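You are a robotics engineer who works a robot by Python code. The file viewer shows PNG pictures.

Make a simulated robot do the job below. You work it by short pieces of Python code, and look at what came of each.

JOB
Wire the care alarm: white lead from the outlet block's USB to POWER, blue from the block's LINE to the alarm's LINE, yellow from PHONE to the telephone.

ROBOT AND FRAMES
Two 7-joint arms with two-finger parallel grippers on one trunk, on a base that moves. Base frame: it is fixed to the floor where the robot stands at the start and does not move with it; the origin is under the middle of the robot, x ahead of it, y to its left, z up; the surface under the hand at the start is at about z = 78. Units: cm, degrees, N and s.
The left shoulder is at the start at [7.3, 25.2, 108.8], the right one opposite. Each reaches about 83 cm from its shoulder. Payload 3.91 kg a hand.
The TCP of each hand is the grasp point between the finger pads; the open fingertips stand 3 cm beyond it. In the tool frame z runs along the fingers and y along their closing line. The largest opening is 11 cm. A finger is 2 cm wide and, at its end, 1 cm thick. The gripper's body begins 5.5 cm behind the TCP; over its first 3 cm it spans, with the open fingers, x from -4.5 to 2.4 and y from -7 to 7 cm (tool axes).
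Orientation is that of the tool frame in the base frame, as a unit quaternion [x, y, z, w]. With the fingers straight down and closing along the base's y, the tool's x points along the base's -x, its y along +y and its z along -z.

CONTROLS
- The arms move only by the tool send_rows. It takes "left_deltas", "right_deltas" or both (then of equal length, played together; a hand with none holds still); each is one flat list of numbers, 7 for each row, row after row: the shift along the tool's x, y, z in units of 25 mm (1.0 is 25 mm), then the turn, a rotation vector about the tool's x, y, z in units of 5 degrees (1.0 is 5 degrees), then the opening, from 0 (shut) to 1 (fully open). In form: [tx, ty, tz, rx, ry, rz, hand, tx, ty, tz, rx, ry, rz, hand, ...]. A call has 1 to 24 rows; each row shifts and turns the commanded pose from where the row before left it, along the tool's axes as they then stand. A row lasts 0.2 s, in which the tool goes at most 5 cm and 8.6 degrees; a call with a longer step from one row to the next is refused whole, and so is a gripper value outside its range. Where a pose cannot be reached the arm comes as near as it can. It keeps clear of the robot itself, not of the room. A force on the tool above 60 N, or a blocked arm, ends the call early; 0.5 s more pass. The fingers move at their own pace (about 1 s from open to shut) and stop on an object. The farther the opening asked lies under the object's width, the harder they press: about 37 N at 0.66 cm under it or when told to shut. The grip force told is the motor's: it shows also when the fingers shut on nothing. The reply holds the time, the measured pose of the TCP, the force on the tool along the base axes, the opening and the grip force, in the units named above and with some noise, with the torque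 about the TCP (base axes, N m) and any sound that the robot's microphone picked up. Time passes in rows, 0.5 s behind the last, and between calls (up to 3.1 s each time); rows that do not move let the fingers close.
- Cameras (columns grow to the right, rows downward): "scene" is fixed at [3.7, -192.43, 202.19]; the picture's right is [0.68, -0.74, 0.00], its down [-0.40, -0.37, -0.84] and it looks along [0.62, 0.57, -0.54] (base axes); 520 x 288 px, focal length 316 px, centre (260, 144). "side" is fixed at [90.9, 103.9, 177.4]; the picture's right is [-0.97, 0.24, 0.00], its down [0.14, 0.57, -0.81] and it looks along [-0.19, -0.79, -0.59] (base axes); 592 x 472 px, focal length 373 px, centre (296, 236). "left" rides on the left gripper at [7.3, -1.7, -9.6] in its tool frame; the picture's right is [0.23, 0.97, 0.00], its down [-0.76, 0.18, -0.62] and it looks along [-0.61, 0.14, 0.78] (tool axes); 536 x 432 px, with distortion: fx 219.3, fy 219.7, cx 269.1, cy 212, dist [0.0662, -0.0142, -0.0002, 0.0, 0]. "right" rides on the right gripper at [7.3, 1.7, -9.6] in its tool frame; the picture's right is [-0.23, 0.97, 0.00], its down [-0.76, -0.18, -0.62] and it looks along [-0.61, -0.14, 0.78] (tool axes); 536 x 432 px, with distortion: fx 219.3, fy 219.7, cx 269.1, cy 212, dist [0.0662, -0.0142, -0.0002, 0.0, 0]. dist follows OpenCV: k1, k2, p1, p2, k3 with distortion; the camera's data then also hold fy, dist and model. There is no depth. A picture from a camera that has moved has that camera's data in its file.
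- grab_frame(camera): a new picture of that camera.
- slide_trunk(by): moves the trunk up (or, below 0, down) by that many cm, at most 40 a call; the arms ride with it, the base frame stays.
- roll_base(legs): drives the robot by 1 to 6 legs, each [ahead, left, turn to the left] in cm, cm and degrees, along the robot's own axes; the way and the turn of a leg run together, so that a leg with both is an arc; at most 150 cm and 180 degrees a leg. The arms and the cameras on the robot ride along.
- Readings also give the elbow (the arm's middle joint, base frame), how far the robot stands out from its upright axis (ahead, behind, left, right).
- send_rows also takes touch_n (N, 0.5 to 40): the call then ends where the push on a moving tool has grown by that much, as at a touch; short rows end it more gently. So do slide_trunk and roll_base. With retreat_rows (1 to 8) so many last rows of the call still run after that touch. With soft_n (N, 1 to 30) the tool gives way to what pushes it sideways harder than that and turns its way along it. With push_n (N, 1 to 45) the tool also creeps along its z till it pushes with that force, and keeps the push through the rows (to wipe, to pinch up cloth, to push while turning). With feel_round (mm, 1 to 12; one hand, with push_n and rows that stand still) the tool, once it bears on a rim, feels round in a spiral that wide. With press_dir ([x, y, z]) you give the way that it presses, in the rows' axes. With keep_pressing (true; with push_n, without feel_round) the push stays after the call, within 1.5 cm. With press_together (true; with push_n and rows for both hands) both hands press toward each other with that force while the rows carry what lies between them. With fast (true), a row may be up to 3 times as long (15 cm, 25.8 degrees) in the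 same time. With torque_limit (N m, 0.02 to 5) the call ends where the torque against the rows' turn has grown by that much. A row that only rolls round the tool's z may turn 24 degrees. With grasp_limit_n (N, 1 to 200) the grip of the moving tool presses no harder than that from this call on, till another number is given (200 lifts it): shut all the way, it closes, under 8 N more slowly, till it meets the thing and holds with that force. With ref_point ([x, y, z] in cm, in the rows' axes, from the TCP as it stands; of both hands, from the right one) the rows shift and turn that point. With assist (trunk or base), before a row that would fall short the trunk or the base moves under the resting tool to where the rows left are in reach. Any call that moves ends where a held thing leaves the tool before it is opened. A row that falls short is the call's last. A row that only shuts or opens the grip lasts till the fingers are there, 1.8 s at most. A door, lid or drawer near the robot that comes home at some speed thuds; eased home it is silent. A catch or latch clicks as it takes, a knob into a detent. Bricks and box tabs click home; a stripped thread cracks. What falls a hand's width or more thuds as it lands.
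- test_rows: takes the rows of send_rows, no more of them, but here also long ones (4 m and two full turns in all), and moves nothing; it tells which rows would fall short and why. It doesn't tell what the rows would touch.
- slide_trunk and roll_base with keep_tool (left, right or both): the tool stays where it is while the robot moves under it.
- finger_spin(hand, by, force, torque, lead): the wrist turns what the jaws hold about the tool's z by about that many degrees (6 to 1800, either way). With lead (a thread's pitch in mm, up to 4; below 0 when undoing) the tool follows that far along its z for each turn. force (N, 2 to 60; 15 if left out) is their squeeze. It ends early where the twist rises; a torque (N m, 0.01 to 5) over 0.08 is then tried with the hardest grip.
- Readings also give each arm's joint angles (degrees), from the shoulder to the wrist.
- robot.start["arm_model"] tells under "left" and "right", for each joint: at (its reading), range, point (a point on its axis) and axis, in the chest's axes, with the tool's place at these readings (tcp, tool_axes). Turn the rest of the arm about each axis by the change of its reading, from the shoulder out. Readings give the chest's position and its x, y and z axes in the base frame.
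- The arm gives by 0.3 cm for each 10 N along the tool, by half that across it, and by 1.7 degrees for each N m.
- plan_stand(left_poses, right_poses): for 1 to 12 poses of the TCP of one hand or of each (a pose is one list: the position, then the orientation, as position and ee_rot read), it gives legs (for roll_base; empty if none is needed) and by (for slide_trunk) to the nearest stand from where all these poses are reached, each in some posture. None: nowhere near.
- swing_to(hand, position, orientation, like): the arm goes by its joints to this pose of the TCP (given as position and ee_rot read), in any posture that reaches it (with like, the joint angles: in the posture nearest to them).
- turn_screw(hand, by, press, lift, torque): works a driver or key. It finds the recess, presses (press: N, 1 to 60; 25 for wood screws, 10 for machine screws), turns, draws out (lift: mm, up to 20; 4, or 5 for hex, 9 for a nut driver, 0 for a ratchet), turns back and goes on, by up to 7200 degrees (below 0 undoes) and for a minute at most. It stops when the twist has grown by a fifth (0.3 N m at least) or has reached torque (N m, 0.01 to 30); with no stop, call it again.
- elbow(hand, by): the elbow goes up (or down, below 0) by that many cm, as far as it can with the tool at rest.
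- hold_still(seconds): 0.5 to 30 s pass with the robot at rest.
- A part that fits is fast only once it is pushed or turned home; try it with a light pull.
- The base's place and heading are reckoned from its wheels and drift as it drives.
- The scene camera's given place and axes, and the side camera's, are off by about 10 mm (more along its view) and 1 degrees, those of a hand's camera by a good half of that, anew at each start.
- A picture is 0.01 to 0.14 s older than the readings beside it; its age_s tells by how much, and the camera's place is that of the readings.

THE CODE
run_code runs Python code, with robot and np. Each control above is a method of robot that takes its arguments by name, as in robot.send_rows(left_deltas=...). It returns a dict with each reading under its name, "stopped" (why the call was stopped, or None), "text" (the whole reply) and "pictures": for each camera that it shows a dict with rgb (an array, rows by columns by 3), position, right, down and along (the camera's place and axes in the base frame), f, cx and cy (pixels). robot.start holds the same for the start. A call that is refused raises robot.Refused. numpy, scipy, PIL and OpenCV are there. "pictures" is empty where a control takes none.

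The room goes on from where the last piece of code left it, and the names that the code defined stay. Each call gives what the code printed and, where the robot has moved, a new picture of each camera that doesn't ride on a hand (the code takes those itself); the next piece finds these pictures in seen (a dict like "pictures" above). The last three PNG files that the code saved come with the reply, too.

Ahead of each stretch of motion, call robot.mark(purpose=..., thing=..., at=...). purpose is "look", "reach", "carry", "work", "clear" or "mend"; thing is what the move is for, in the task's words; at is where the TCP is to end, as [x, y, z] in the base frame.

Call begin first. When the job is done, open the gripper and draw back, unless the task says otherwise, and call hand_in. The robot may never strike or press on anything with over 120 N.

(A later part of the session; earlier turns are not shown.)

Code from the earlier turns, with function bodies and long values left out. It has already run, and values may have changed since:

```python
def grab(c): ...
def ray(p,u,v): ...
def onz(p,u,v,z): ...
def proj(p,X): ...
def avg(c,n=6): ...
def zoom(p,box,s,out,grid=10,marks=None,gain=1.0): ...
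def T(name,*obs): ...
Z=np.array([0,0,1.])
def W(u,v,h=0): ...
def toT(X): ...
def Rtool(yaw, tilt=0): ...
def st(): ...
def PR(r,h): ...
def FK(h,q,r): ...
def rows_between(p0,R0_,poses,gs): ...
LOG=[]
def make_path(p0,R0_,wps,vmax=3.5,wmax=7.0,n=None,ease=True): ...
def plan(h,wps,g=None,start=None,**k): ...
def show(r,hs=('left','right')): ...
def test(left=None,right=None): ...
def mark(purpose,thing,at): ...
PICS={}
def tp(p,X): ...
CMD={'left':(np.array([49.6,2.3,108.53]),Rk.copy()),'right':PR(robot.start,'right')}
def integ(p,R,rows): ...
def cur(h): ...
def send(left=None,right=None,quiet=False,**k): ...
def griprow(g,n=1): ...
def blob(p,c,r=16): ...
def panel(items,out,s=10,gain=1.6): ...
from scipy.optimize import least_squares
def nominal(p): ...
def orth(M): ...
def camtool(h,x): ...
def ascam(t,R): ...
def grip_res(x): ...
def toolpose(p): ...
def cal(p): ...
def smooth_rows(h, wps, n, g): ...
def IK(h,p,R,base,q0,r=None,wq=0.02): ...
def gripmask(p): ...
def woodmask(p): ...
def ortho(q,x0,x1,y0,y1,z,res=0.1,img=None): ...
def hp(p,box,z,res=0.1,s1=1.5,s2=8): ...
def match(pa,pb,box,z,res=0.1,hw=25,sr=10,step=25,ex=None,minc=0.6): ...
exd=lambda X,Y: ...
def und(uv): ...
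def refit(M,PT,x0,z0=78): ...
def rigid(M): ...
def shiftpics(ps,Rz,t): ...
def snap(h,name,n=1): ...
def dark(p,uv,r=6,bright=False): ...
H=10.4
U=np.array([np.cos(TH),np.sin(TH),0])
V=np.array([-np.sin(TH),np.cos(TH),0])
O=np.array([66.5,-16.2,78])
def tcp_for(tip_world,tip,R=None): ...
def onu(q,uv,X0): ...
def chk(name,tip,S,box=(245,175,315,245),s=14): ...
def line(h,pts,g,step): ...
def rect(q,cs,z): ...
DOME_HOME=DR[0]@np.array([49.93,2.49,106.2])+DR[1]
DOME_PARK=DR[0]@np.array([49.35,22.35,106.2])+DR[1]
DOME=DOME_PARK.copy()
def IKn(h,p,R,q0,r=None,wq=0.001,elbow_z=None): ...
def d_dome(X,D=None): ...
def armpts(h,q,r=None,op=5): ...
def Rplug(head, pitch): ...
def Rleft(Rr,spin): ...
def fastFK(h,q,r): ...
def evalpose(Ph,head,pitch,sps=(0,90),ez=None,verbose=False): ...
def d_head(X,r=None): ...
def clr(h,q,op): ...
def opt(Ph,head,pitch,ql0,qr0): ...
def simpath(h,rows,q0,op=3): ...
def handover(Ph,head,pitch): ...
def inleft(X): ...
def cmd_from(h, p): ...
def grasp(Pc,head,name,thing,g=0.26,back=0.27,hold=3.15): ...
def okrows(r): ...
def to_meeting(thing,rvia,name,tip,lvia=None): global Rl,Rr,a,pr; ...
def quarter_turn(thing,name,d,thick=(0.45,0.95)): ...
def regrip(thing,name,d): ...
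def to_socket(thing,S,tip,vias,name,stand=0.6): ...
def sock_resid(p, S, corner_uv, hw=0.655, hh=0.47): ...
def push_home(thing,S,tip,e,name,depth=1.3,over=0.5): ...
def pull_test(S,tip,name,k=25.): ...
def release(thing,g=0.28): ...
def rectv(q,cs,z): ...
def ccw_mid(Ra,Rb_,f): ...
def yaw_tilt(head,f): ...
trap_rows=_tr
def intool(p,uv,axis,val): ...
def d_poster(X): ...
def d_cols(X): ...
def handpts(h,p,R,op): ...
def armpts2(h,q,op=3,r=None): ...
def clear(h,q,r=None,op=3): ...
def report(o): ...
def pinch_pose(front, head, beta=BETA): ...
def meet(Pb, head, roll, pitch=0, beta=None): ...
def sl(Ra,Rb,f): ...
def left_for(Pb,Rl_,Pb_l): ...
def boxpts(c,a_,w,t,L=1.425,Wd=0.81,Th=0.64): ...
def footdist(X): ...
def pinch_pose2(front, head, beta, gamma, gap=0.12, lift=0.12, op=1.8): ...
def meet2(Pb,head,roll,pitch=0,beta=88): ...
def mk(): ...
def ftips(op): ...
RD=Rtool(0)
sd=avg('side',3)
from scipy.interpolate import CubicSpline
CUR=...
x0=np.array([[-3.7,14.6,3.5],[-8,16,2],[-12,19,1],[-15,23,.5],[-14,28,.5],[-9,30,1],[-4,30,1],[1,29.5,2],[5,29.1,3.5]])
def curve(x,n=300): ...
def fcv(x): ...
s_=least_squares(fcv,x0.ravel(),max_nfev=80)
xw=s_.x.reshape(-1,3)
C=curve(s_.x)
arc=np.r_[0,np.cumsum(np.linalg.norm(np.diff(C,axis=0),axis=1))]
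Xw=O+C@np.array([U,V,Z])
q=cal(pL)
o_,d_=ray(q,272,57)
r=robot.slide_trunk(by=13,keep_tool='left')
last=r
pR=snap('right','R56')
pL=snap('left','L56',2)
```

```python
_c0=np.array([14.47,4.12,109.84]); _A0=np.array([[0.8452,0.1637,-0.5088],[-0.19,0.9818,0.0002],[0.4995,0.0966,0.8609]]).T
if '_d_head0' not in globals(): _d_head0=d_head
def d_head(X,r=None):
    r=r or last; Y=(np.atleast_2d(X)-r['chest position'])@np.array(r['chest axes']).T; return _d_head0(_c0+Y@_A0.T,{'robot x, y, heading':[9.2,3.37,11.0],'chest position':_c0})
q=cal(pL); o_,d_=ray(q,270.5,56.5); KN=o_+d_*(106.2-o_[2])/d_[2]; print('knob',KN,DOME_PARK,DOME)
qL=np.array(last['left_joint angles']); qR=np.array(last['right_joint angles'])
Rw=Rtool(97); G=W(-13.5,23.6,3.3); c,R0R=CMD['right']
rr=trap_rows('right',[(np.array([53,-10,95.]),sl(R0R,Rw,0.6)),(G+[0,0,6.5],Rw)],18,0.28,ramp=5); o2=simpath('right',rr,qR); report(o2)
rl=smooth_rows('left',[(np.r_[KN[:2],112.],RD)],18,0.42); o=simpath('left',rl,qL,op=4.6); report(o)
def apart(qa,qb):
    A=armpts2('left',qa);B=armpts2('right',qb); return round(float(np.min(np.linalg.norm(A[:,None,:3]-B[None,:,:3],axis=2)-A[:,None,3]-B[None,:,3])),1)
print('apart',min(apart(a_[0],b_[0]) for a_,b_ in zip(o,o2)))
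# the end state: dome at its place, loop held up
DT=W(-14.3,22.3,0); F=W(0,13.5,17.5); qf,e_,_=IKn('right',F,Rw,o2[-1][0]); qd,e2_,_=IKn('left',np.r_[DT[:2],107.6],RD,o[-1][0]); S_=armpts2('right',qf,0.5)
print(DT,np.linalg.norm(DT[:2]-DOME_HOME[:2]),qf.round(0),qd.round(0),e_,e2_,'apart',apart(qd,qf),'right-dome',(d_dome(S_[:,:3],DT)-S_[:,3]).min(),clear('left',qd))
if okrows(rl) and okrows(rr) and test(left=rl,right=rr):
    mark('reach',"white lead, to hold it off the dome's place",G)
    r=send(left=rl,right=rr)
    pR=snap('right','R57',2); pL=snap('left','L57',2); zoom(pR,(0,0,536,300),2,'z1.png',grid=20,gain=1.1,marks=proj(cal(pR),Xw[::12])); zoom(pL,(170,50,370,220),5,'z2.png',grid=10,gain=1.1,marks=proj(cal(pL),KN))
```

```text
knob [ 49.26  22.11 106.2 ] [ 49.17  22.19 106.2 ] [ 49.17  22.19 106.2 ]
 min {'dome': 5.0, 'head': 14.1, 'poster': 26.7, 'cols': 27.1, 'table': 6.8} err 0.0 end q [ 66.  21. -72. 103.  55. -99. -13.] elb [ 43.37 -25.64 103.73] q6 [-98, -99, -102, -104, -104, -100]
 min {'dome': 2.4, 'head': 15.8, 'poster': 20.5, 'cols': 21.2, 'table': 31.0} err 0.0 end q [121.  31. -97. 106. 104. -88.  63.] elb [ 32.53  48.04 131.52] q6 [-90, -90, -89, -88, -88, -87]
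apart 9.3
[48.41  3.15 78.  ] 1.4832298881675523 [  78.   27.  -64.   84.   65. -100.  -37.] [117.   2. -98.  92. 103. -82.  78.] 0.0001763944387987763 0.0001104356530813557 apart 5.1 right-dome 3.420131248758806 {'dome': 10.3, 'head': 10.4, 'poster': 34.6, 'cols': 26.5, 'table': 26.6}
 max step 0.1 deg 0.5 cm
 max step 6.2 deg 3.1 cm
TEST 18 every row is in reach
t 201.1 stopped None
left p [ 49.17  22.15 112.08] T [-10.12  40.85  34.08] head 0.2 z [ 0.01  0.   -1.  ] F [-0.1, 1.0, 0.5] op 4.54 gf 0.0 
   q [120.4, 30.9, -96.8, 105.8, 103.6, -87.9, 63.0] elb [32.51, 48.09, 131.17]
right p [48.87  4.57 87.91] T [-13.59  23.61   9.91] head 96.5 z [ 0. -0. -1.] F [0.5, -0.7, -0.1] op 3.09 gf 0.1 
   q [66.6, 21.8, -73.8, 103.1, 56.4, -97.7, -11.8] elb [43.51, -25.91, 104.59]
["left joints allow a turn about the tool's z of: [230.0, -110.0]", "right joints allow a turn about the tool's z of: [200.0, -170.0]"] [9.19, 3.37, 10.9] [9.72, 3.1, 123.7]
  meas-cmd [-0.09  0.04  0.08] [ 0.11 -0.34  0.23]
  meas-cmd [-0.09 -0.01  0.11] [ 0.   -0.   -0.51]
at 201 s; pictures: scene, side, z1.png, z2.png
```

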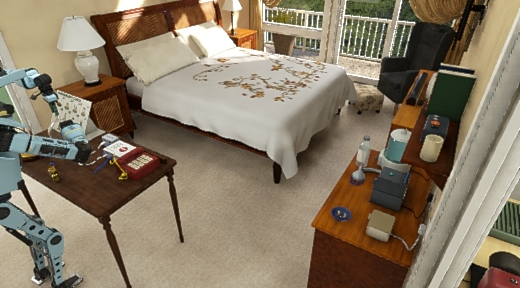

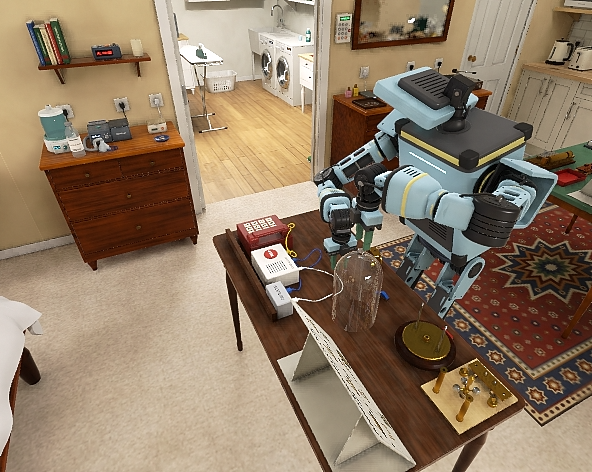

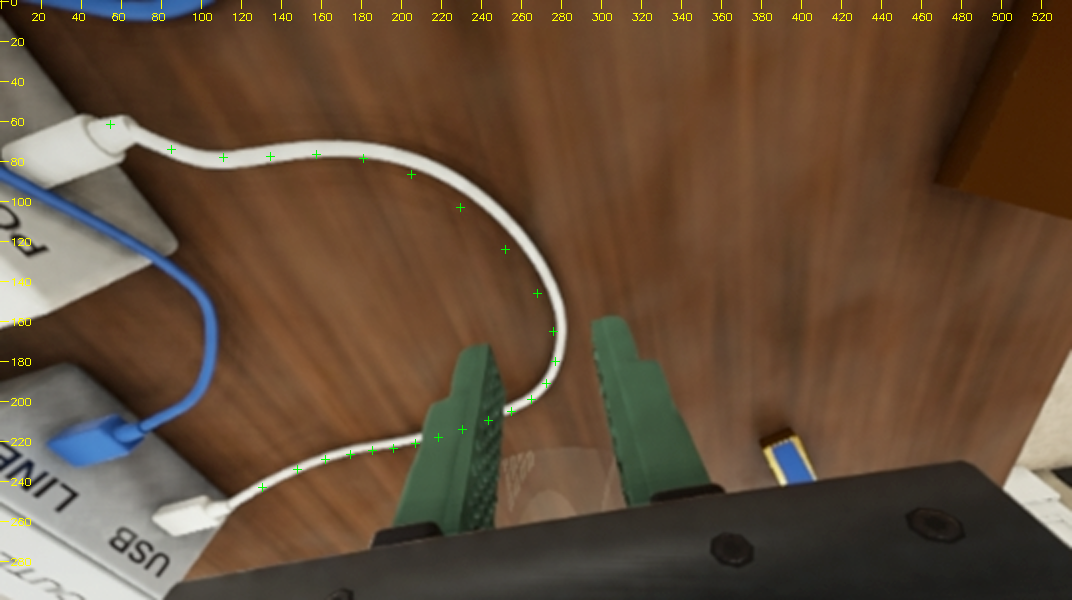

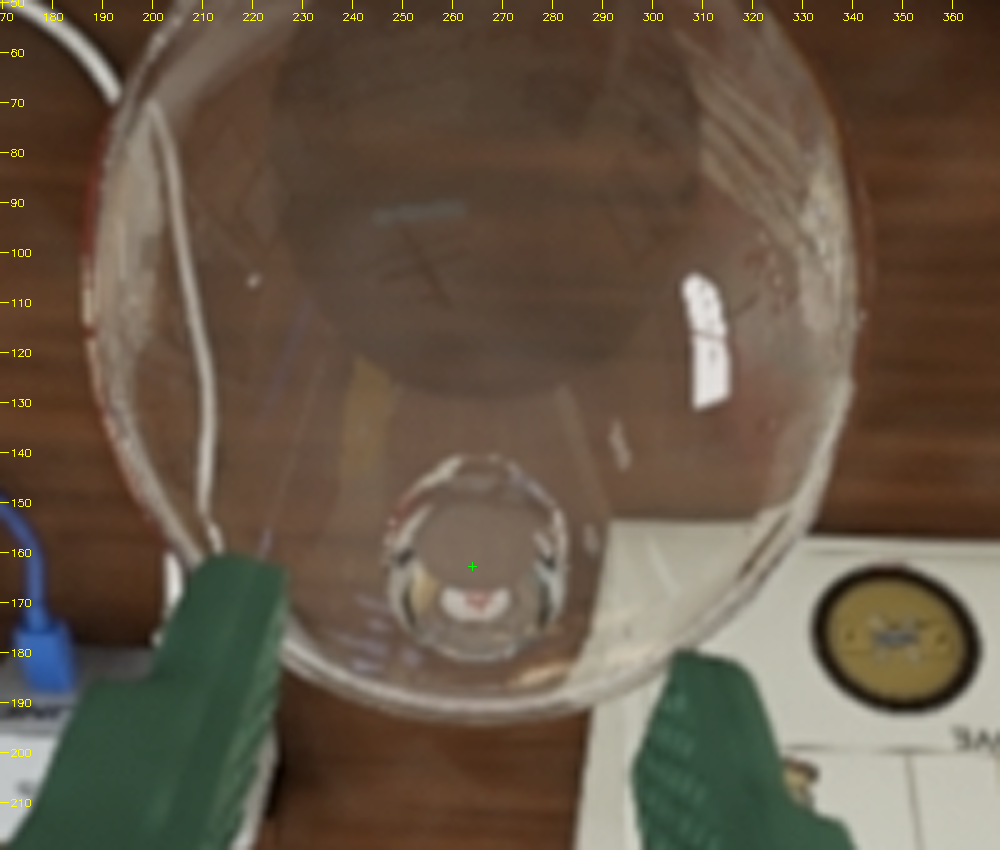

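```python
CUR['R57']=[(70,66),(90,77),(110,79),(140,75),(170,74),(200,79),(225,90),(250,108),(270,133),(280,160),(277,185),(266,200),(253,205),(208,218),(180,224),(155,230),(135,240),(117,252)]
CUR['L57']=[(175,51),(185,59),(192,68)]
s_=least_squares(fcv,xw.ravel(),max_nfev=80); xw=s_.x.reshape(-1,3); C=curve(s_.x); arc=np.r_[0,np.cumsum(np.linalg.norm(np.diff(C,axis=0),axis=1))]; Xw=O+C@np.array([U,V,Z])
print(arc[-1],np.abs(s_.fun[:65]).max())
for s__ in range(9,25,2): k=np.searchsorted(arc,s__); t_=C[k+3]-C[k-3]; print(s__,C[k].round(1),'heading',round(np.degrees(np.arctan2(t_[1],t_[0]))+H))
KN2=T('knob',(cal(PICS['L56']),270.5,56.5),(cal(PICS['L57']),265,161)); print(onz(cal(PICS['L57']),265,161,106.2))
for n in ('L3','L4','L5','L6','L7'): print(n,PICS[n]['tool'][0],PICS[n].get('op'))
zoom(PICS['L6'],(210,130,320,230),6,'z1.png',grid=10); zoom(PICS['L7'],(210,130,320,230),6,'z2.png',grid=10)
for r_ in LOG[:14]: print(r_['time'],r_['left_position'],r_['left_opening'],r_['left_contact_force'])
```

```text
40.028488551401395 2.293920063516705
9 [-10.8  18.    1.3] heading 149
11 [-12.   19.4   0.8] heading 137
13 [-13.1  21.1   0.5] heading 127
15 [-13.8  23.    0.4] heading 113
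17 [-13.9  25.    0.5] heading 93
19 [-13.3  26.9   0.8] heading 74
21 [-12.2  28.4   1.1] heading 53
23 [-10.4  29.3   1. ] heading 20
knob [ 49.28  22.15 105.88] [0.03 0.03]
[ 49.11  22.15 106.2 ]
L3 [ 49.64   2.14 108.49] None
L4 [ 49.69   5.54 110.22] None
L5 [ 49.76   3.06 107.63] 4.59
L6 [ 49.74   3.   108.42] 2.48
L7 [ 49.36  22.26 107.67] 2.48
2.9 [46.85, 7.15, 119.95] 11.02 [-0.5, 0.8, 0.2]
4.3 [50.77, 1.65, 113.51] 6.03 [-0.1, 0.5, 0.7]
6.8 [49.67, 2.32, 108.52] 4.67 [-0.1, 0.0, 0.6]
8.1 [49.85, 2.66, 108.51] 2.55 [0.3, -0.3, -0.3]
10.2 [49.84, 5.62, 110.12] 0.0 [0.7, 0.0, 0.1]
11.5 [49.9, 3.33, 111.05] 4.59 [0.6, -0.4, -0.6]
13.5 [49.83, 3.2, 107.62] 4.59 [0.2, -0.9, -0.2]
14.0 [49.83, 3.17, 107.61] 2.48 [-0.2, 0.5, 0.9]
15.4 [49.92, 3.26, 108.57] 2.48 [-0.1, 0.2, -9.6]
18.4 [49.46, 22.41, 108.39] 2.48 [0.0, -0.2, -7.9]
20.2 [49.36, 22.34, 107.66] 2.48 [-0.5, 0.9, -8.0]
20.9 [49.33, 22.39, 107.59] 4.94 [1.0, 0.3, 0.0]
22.8 [43.93, 25.11, 119.11] 4.94 [-0.9, -0.4, 0.7]
24.9 [43.95, 25.08, 119.09] 4.94 [0.2, 0.3, 0.4]
at 201 s; pictures: z1.png, z2.png
```

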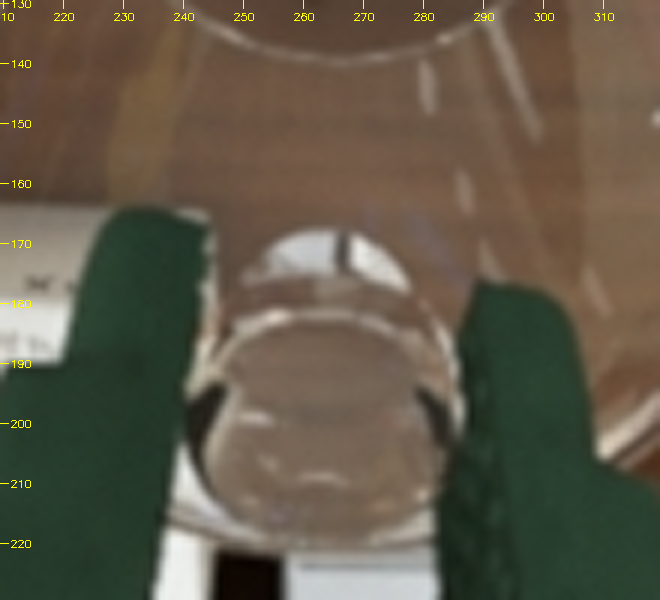

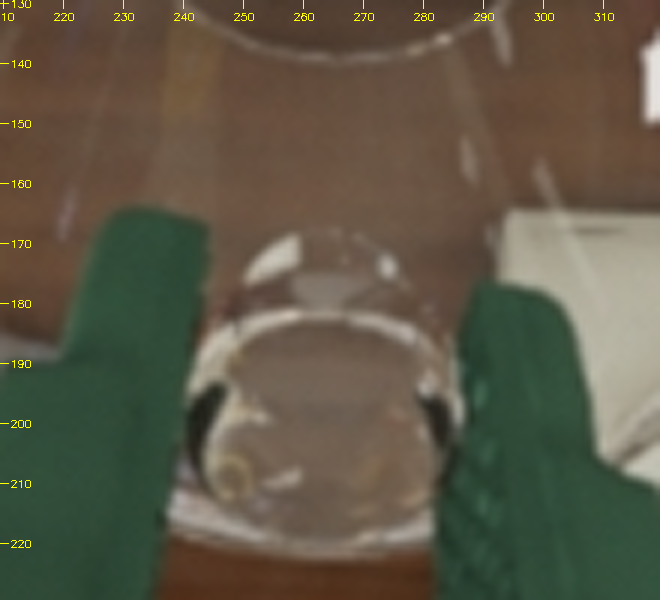

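```python
cmd_from('right',PICS['R57']); cmd_from('left',PICS['L57'])
Rw=Rtool(99); G=W(-13.85,24.0,3.08); GK=np.array([49.33,22.17,107.58])
rr=np.vstack([smooth_rows('right',[(G+[0,0,2.5],Rw),(G,Rw)],10,0.22),griprow(0)])
rl=np.vstack([smooth_rows('left',[(GK+[0,0,2.2],RD),(GK,RD)],10,0.42),griprow(0)])
report(simpath('right',rr,np.array(last['right_joint angles'])))
if test(left=rl,right=rr):
    mark('reach',"white lead, to hold it off the dome's place, and the dome's knob",G)
    r=send(left=rl,right=rr)
    pR=snap('right','R58'); pL=snap('left','L58'); zoom(pR,(0,0,536,300),2,'z1.png',grid=20,gain=1.1); zoom(pL,(210,130,320,230),6,'z2.png',grid=10); print(pL['tool'][0],pR['tool'][0])
```

```text
min {'dome': 3.6, 'head': 14.4, 'poster': 24.5, 'cols': 26.3, 'table': 0.1} err 0.0 end q [ 62.  20. -78.  96.  51. -90. -17.] elb [ 42.12 -25.22 102.25] q6 [-97, -94, -91, -89]
TEST 11 every row is in reach
t 204.1 stopped None
left p [ 49.32  22.06 107.64] T [-9.99 40.73 29.64] head -0.1 z [ 0. -0. -1.] F [0.4, 0.6, 0.0] op 2.53 gf 37.2 
   q [117.2, 31.0, -100.0, 106.9, 99.6, -83.7, 63.3] elb [33.24, 48.31, 129.36]
right p [48.68  5.07 81.02] T [-13.69  24.14   3.02] head 99.4 z [ 0.  0. -1.] F [0.2, 0.3, 0.8] op 0.27 gf 36.9 
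   q [62.3, 20.2, -77.8, 95.4, 50.7, -89.4, -17.4] elb [42.39, -25.1, 102.11]
["left joints allow a turn about the tool's z of: [230.0, -110.0]", "right joints allow a turn about the tool's z of: [230.0, -170.0]"] [9.19, 3.37, 11.0] [9.62, 3.25, 123.57]
  meas-cmd [-0.01 -0.11  0.06] [ 0.   -0.11 -0.11]
  meas-cmd [ 0.13  0.16 -0.06] [ 0.1  -0.24  0.41]
[ 49.39  22.12 107.63] [48.75  5.05 81.03]
at 204 s; pictures: scene, side, z1.png, z2.png
```

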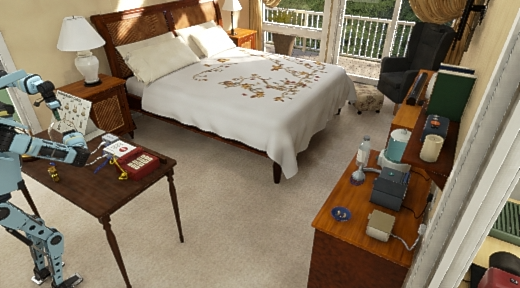

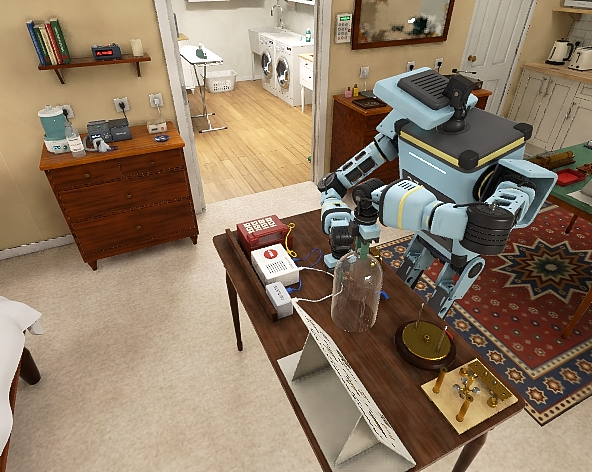

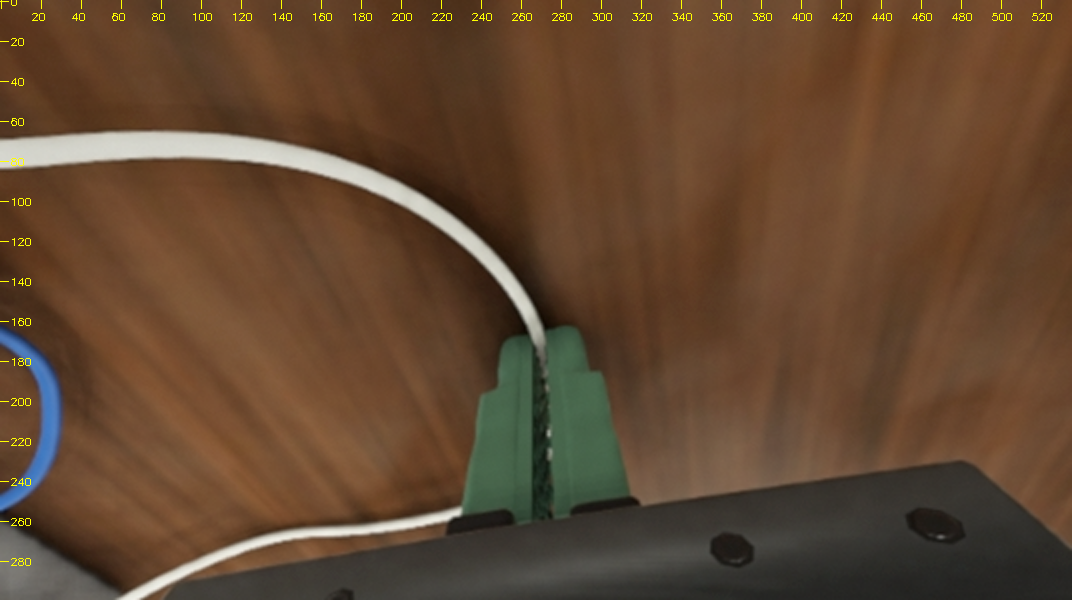

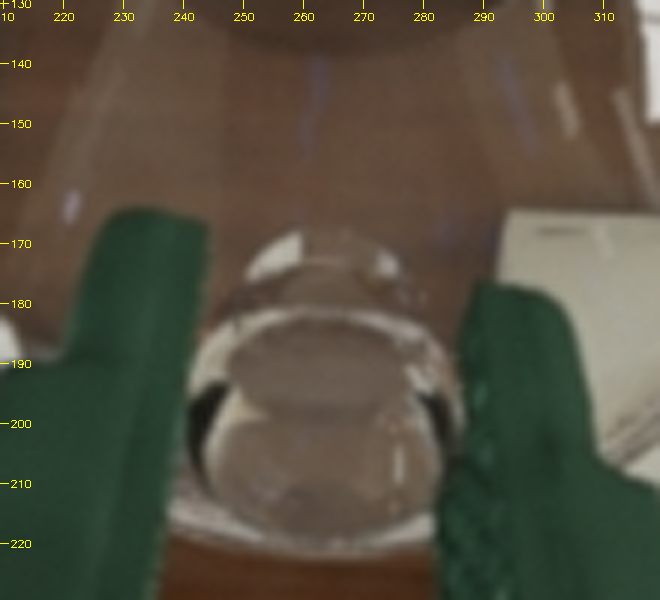

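```python
Rw2=Rtool(92); F=W(0,14,17.3)
rr=trap_rows('right',[(W(-11.8,21.8,9.5),Rw),(W(-6.3,17.6,15.5),sl(Rw,Rw2,0.6)),(F,Rw2)],16,0,ramp=4); o2=simpath('right',rr,np.array(last['right_joint angles']),op=0.3); report(o2)
print('apart',min(apart(np.array(last['left_joint angles']),b_[0]) for b_ in o2)); S_=armpts2('right',o2[-1][0],0.3); print('right-dome',(d_dome(S_[:,:3],DT)-S_[:,3]).min(),apart(qd,o2[-1][0]))
if okrows(rr) and test(right=rr):
    mark('carry',"white lead, held up off the dome's place",F)
    r=send(right=rr); print(r['left_contact_force'])
    pR=snap('right','R59'); pL=snap('left','L59'); sd=grab('side')
    ring=np.array([DT+7.8*np.array([np.cos(t),np.sin(t),0]) for t in np.linspace(0,2*np.pi,25)])
    zoom(pR,(0,0,536,300),2,'z1.png',grid=20,gain=1.1,marks=proj(cal(pR),ring)); zoom(pL,(0,0,300,260),3,'z2.png',grid=20,marks=proj(cal(pL),ring)); zoom(sd,(240,190,400,340),7,'z3.png',grid=10,marks=proj(sd,ring))
```

```text
min {'dome': 3.8, 'head': 15.3, 'poster': 24.6, 'cols': 26.5, 'table': 0.5} err 0.0 end q [ 79.  26. -65.  83.  66. -99. -31.] elb [ 46.67 -27.76 110.81] q6 [-90, -94, -97, -99, -99, -98]
apart 8.8
right-dome 3.021532425738388 5.0
 max step 0.8 deg 2.0 cm
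TEST 16 every row is in reach
t 207.6 stopped None
right p [64.12 -2.25 95.35] T [ 0.18 14.15 17.35] head 92.4 z [ 0.01 -0.   -1.  ] F [-0.3, 0.4, -0.1] op 0.24 gf 36.8 
   q [78.7, 25.8, -65.9, 82.6, 65.2, -98.5, -31.3] elb [46.86, -27.34, 111.1]
["right joints allow a turn about the tool's z of: [210.0, -140.0]"] [9.19, 3.37, 10.9] [9.61, 3.16, 123.73]
  meas-cmd [0.15 0.18 0.05] [-0.16 -0.33  0.35]
[0.6, 1.5, -0.5]
at 208 s; pictures: scene, side, z1.png, z2.png, z3.png
```

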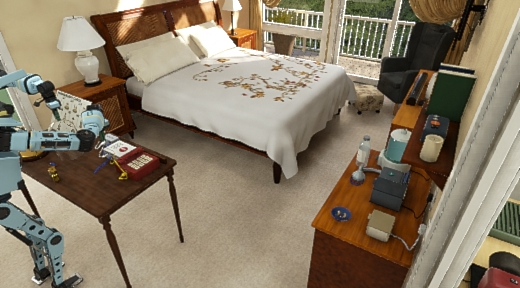

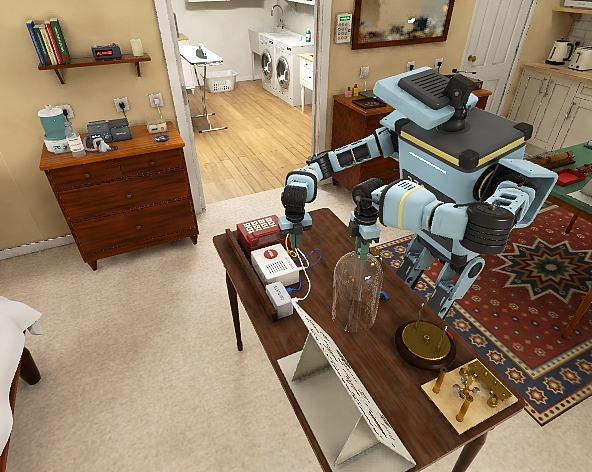

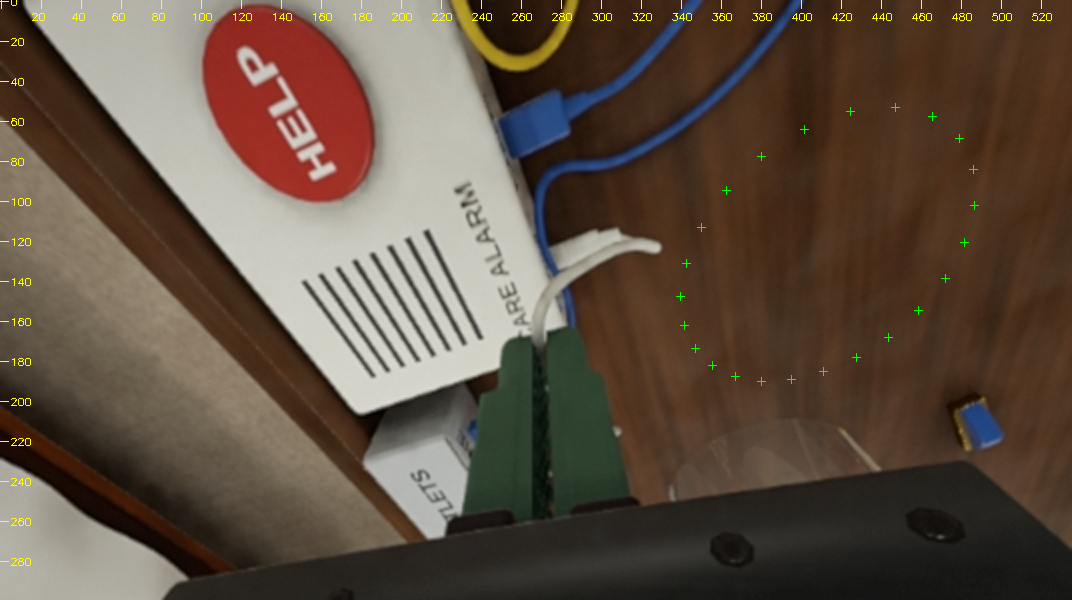

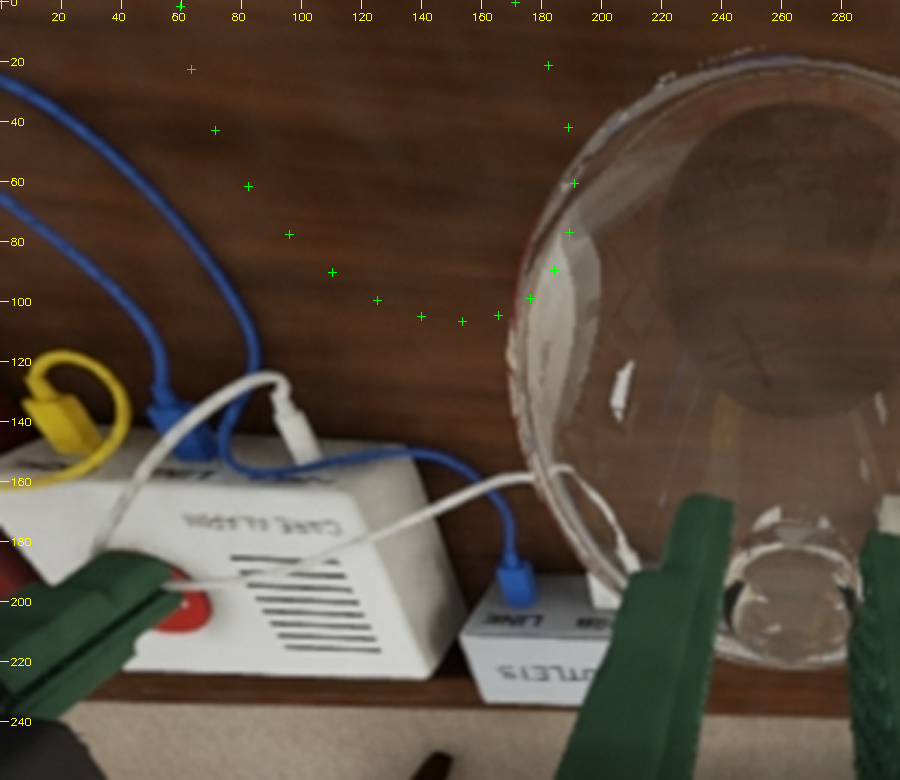

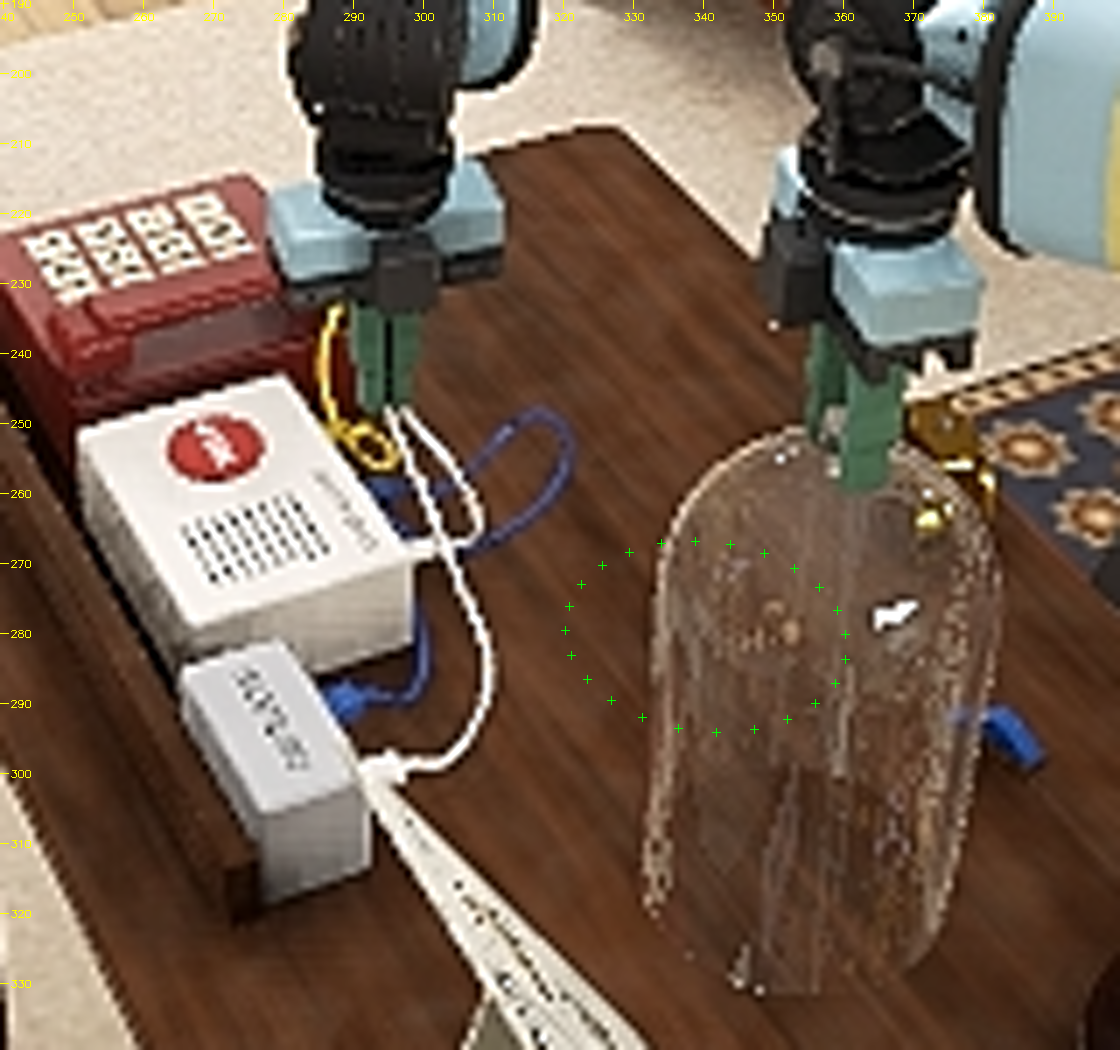

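```python
c=CMD['left'][0].copy(); TG=np.array([48.8,2.95,c[2]])
n=24; t=np.arange(1,n+1)/n; ss=lambda x:(lambda y:y**3*(10-15*y+6*y*y))(np.clip(x,0,1))
ps=[(c+(TG-c)*ss((x-0.14)/0.86)+Z*1.35*ss(x/0.26),RD) for x in t]
rl=rows_between(*CMD['left'],ps,[0]*n); o=simpath('left',rl,np.array(last['left_joint angles']),op=2.5); report(o); print(min(apart(a_[0],np.array(last['right_joint angles'])) for a_ in o))
if okrows(rl) and test(left=rl):
    mark('carry','glass dome, back to its place',TG)
    r=send(left=rl); print(r['right_contact_force'])
    pR=snap('right','R60'); pL=snap('left','L60'); sd=grab('side')
    zoom(pR,(0,0,536,300),2,'z1.png',grid=20,gain=1.1); zoom(pL,(100,0,440,240),3,'z2.png',grid=20); zoom(sd,(240,190,400,340),7,'z3.png',grid=10)
```

```text
min {'dome': -1.4, 'head': 11.1, 'poster': 22.9, 'cols': 19.0, 'table': 26.6} err 0.0 end q [117.   1. -97.  91. 103. -84.  77.] elb [ 39.1   32.12 130.59] q6 [-83, -84, -84, -84, -83, -83, -83, -83]
4.4
 max step 0.0 deg 1.7 cm
TEST 24 every row is in reach
t 212.6 stopped None
left p [ 48.64   2.98 108.95] T [-14.1   22.09  30.95] head -0.1 z [ 0. -0. -1.] F [0.2, -0.2, -8.6] op 2.53 gf 37.3 
   q [117.2, 1.2, -96.2, 91.1, 102.9, -84.0, 77.4] elb [39.11, 31.81, 130.73]
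["left joints allow a turn about the tool's z of: [250.0, -100.0]"] [9.19, 3.37, 11.0] [9.78, 3.24, 123.67]
  meas-cmd [-0.16  0.03  0.02] [ 0.   -0.11 -0.11]
[-0.6, 0.8, 0.4]
at 213 s; pictures: scene, side, z1.png, z2.png, z3.png
```

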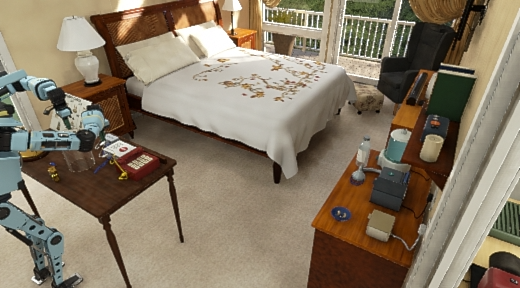

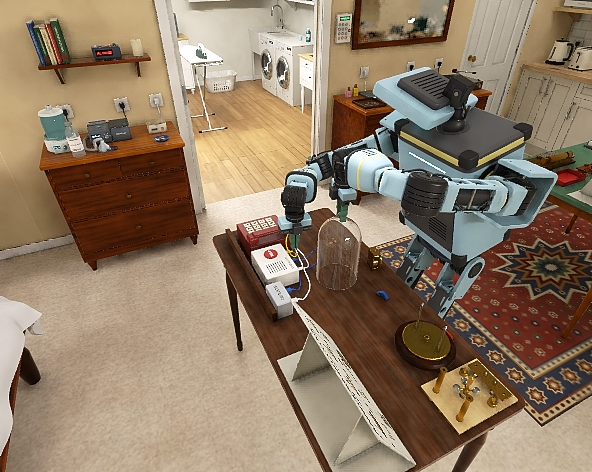

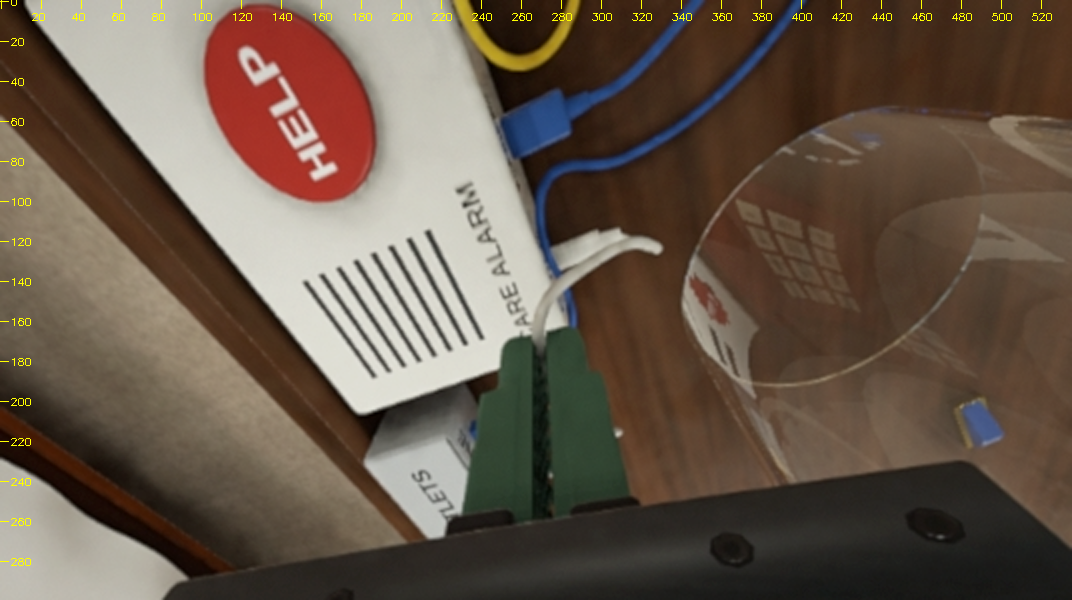

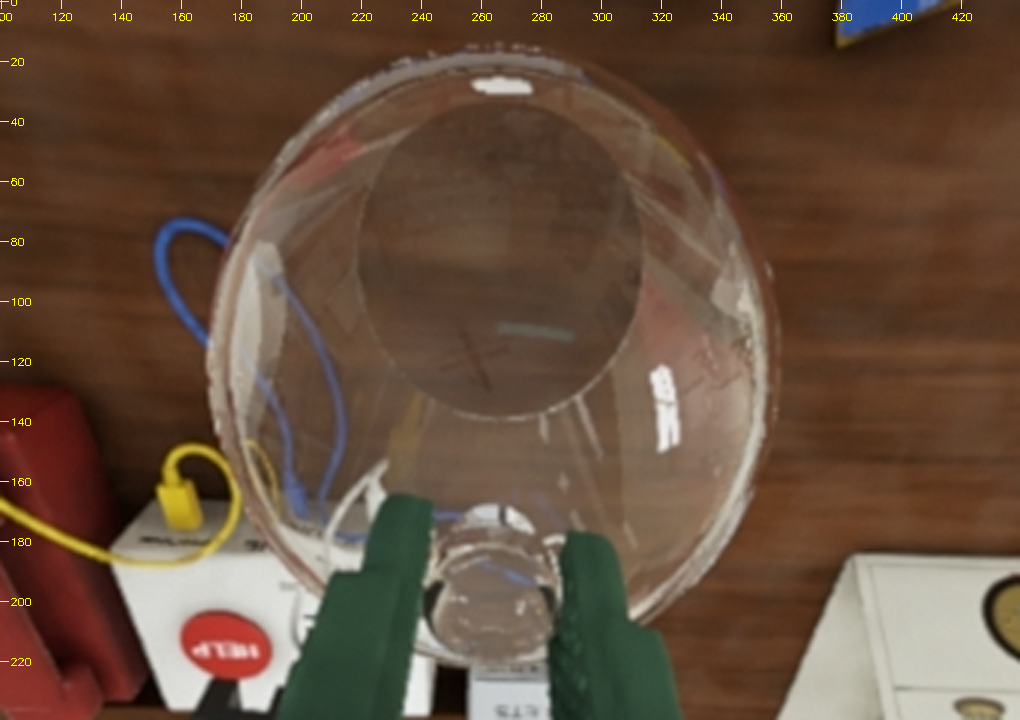

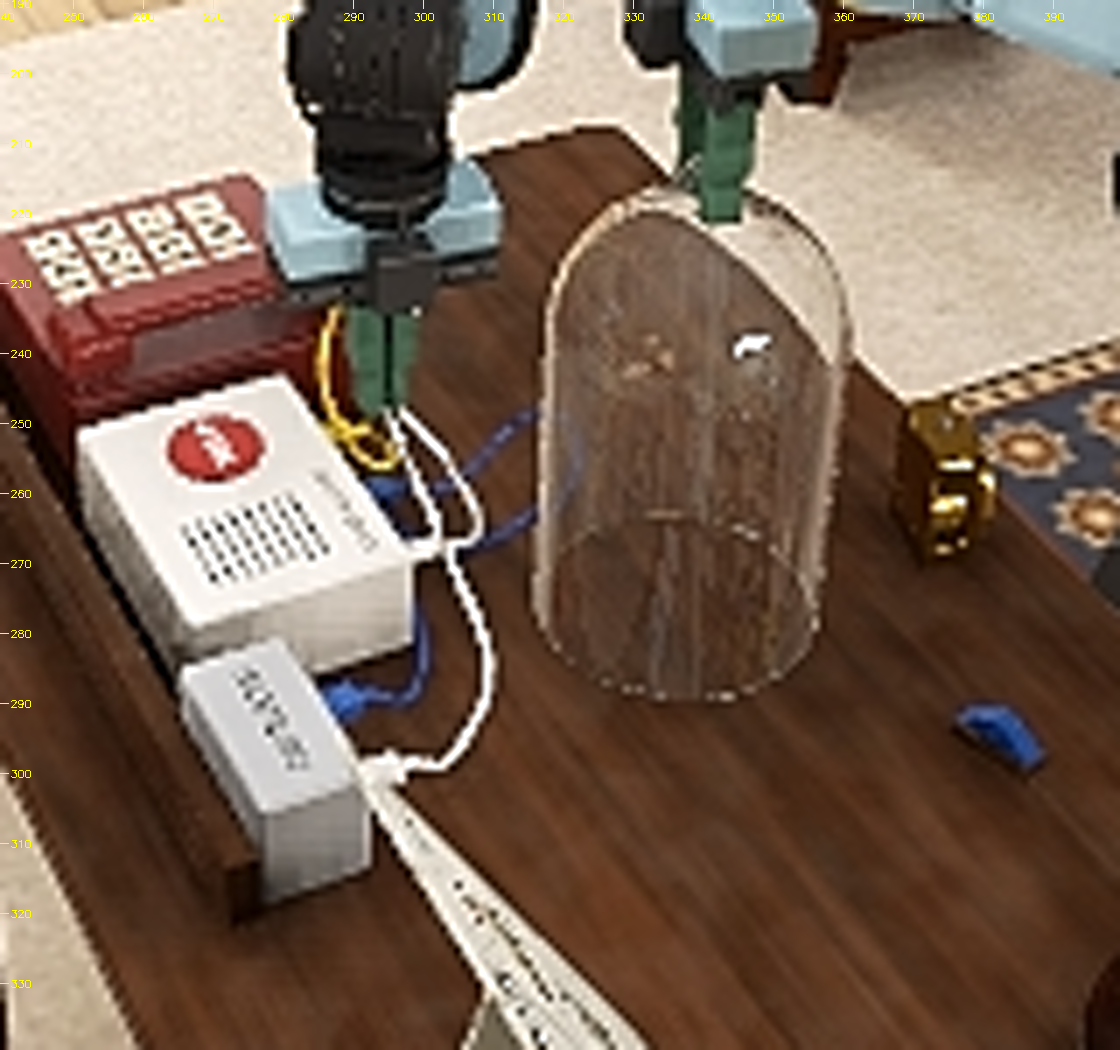

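```python
c=CMD['left'][0].copy()
mark('carry','glass dome, back to its place',c-1.35*Z)
rl=np.vstack([line('left',[c-0.9*Z],0,0.3),np.array([[0,0,0.1/2.5,0,0,0,0]]*6)])
r=send(left=rl,touch_n=6)
print([l for l in r['text'].split('\n') if 'heard' in l or 'stop' in l or 'force' in l])
```

```text
t 214.6 stopped None
left p [ 48.65   2.9  107.53] T [-14.11  22.01  29.53] head -0.1 z [ 0. -0. -1.] F [-0.5, 1.4, -3.1] op 2.53 gf 37.4 
   q [115.9, 1.0, -97.0, 91.2, 101.6, -83.0, 77.7] elb [39.41, 31.71, 129.77]
["left joints allow a turn about the tool's z of: [250.0, -100.0]"] [9.19, 3.36, 10.9] [9.73, 3.23, 123.68]
  meas-cmd [-0.15 -0.05  0.1 ] [ 0.   -0.11 -0.11]
['left_contact_force: [-0.5, 1.4, -3.1]', 'left_gripper_force: 37.4', 'right_contact_force: [-0.5, 0.4, -0.4]', 'right_gripper_force: 36.8']
at 215 s; pictures: scene, side
```

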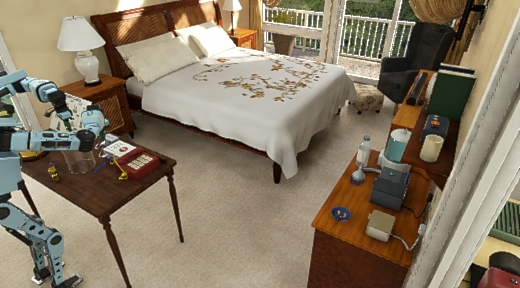

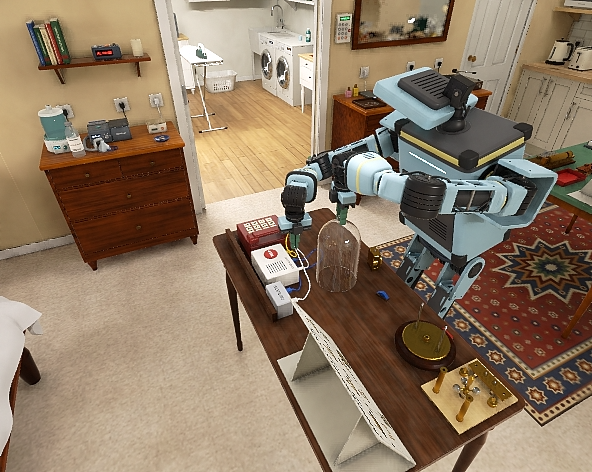

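```python
DOME=np.array([48.6,2.95,106.2])
qL=np.array(last['left_joint angles']); qR=np.array(last['right_joint angles'])
cl,Rl0=CMD['left']; cr,Rr0=CMD['right']
EL=np.array([46.,24,118]); ER=np.array([57.,-22,108])
rl=trap_rows('left',[(cl+[0,0.3,5.5],Rl0),(cl+[-0.5,7,9.5],Rl0),(EL,Rl0)],18,lambda n:np.clip(np.linspace(0.3,1.3,n),0.45,1),ramp=5); o=simpath('left',rl,qL,op=5); report(o)
rr=trap_rows('right',[(cr+[0.3,-0.5,4.5],Rr0),(np.array([62,-12,105.]),sl(Rr0,Rtool(45),0.5)),(ER,Rtool(45))],18,lambda n:np.clip(np.linspace(0.0,1.3,n),0.25,1),ramp=5); o2=simpath('right',rr,qR,op=5); report(o2)
print([apart(a_[0],b_[0]) for a_,b_ in zip(o,o2)],[x[3]['dome'] for x in o2])
if okrows(rl) and okrows(rr) and test(left=rl,right=rr):
    mark('clear','glass dome and white lead',EL)
    r=send(left=griprow(0.45),right=griprow(0.25),quiet=True); print([l for l in r['text'].split('\n') if 'heard' in l or 'opening' in l or 'contact' in l])
    r=send(left=rl,right=rr)
    pR=snap('right','R61',2); pL=snap('left','L61',2); sd=avg('side',3)
    zoom(pR,(0,0,536,300),2,'z1.png',grid=20,gain=1.1); zoom(pL,(0,0,536,300),2,'z2.png',grid=20); zoom(sd,(225,195,400,340),6,'z3.png',grid=10)
```

```text
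min {'dome': 0.2, 'head': 10.8, 'poster': 30.0, 'cols': 23.9, 'table': 26.9} err 0.0 end q [124.  36. -90. 110. 109. -95.  64.] elb [ 30.12  50.17 133.1 ] q6 [-83, -86, -90, -92, -93, -95]
 min {'dome': 3.0, 'head': 19.2, 'poster': 30.9, 'cols': 41.6, 'table': 14.8} err 0.0 end q [  76.   59.  -47.  112.   83. -112.   13.] elb [ 39.09 -44.61 115.99] q6 [-99, -102, -107, -110, -111, -111]
[4.4, 4.6, 4.7, 5.0, 5.4, 6.5, 8.4, 10.3, 12.7, 15.3, 18.1, 21.1, 24.2, 27.6, 30.3, 32.4, 33.9, 34.6] [3.0, 3.5, 4.2, 5.0, 5.4, 5.9, 6.5, 7.4, 8.4, 9.4, 10.5, 11.5, 12.6, 13.8, 14.8, 15.6, 16.2, 16.4]
 max step 0.0 deg 2.3 cm
 max step 4.0 deg 2.1 cm
TEST 18 every row is in reach
  meas-cmd [ 0.   -0.15  0.21] [ 0.   -0.11 -0.11]
  meas-cmd [0.12 0.17 0.04] [ 0.   -0.16  0.43]
['left_contact_force: [0.6, 1.1, 0.2]', 'left_opening: 4.89', 'right_contact_force: [-0.7, -0.2, -0.6]', 'right_opening: 2.76']
t 219.5 stopped None
left p [ 45.75  23.89 117.91] T [-13.17  43.18  39.91] head -0.1 z [ 0.  0. -1.] F [-0.4, -0.9, -0.6] op 10.99 gf 0.0 
   q [124.1, 35.9, -89.8, 110.1, 109.4, -95.4, 64.1] elb [30.26, 50.13, 132.93]
right p [ 57.05 -21.9  107.92] T [-10.32  -3.9   29.92] head 45.3 z [ 0.01  0.   -1.  ] F [0.0, 0.1, -0.1] op 10.97 gf 0.0 
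   q [85.7, 62.3, -60.4, 112.3, 86.5, -105.0, 12.9] elb [39.12, -45.52, 118.91]
["left joints allow a turn about the tool's z of: [240.0, -110.0]", "right joints allow a turn about the tool's z of: [160.0, -180.0]"] [9.19, 3.37, 11.0] [9.75, 3.24, 123.64]
  meas-cmd [-0.25 -0.11 -0.09] [ 0.   -0.   -0.11]
  meas-cmd [ 0.05  0.1  -0.08] [ 0.01 -0.62  0.28]
at 220 s; pictures: scene, side, z1.png, z2.png, z3.png
```

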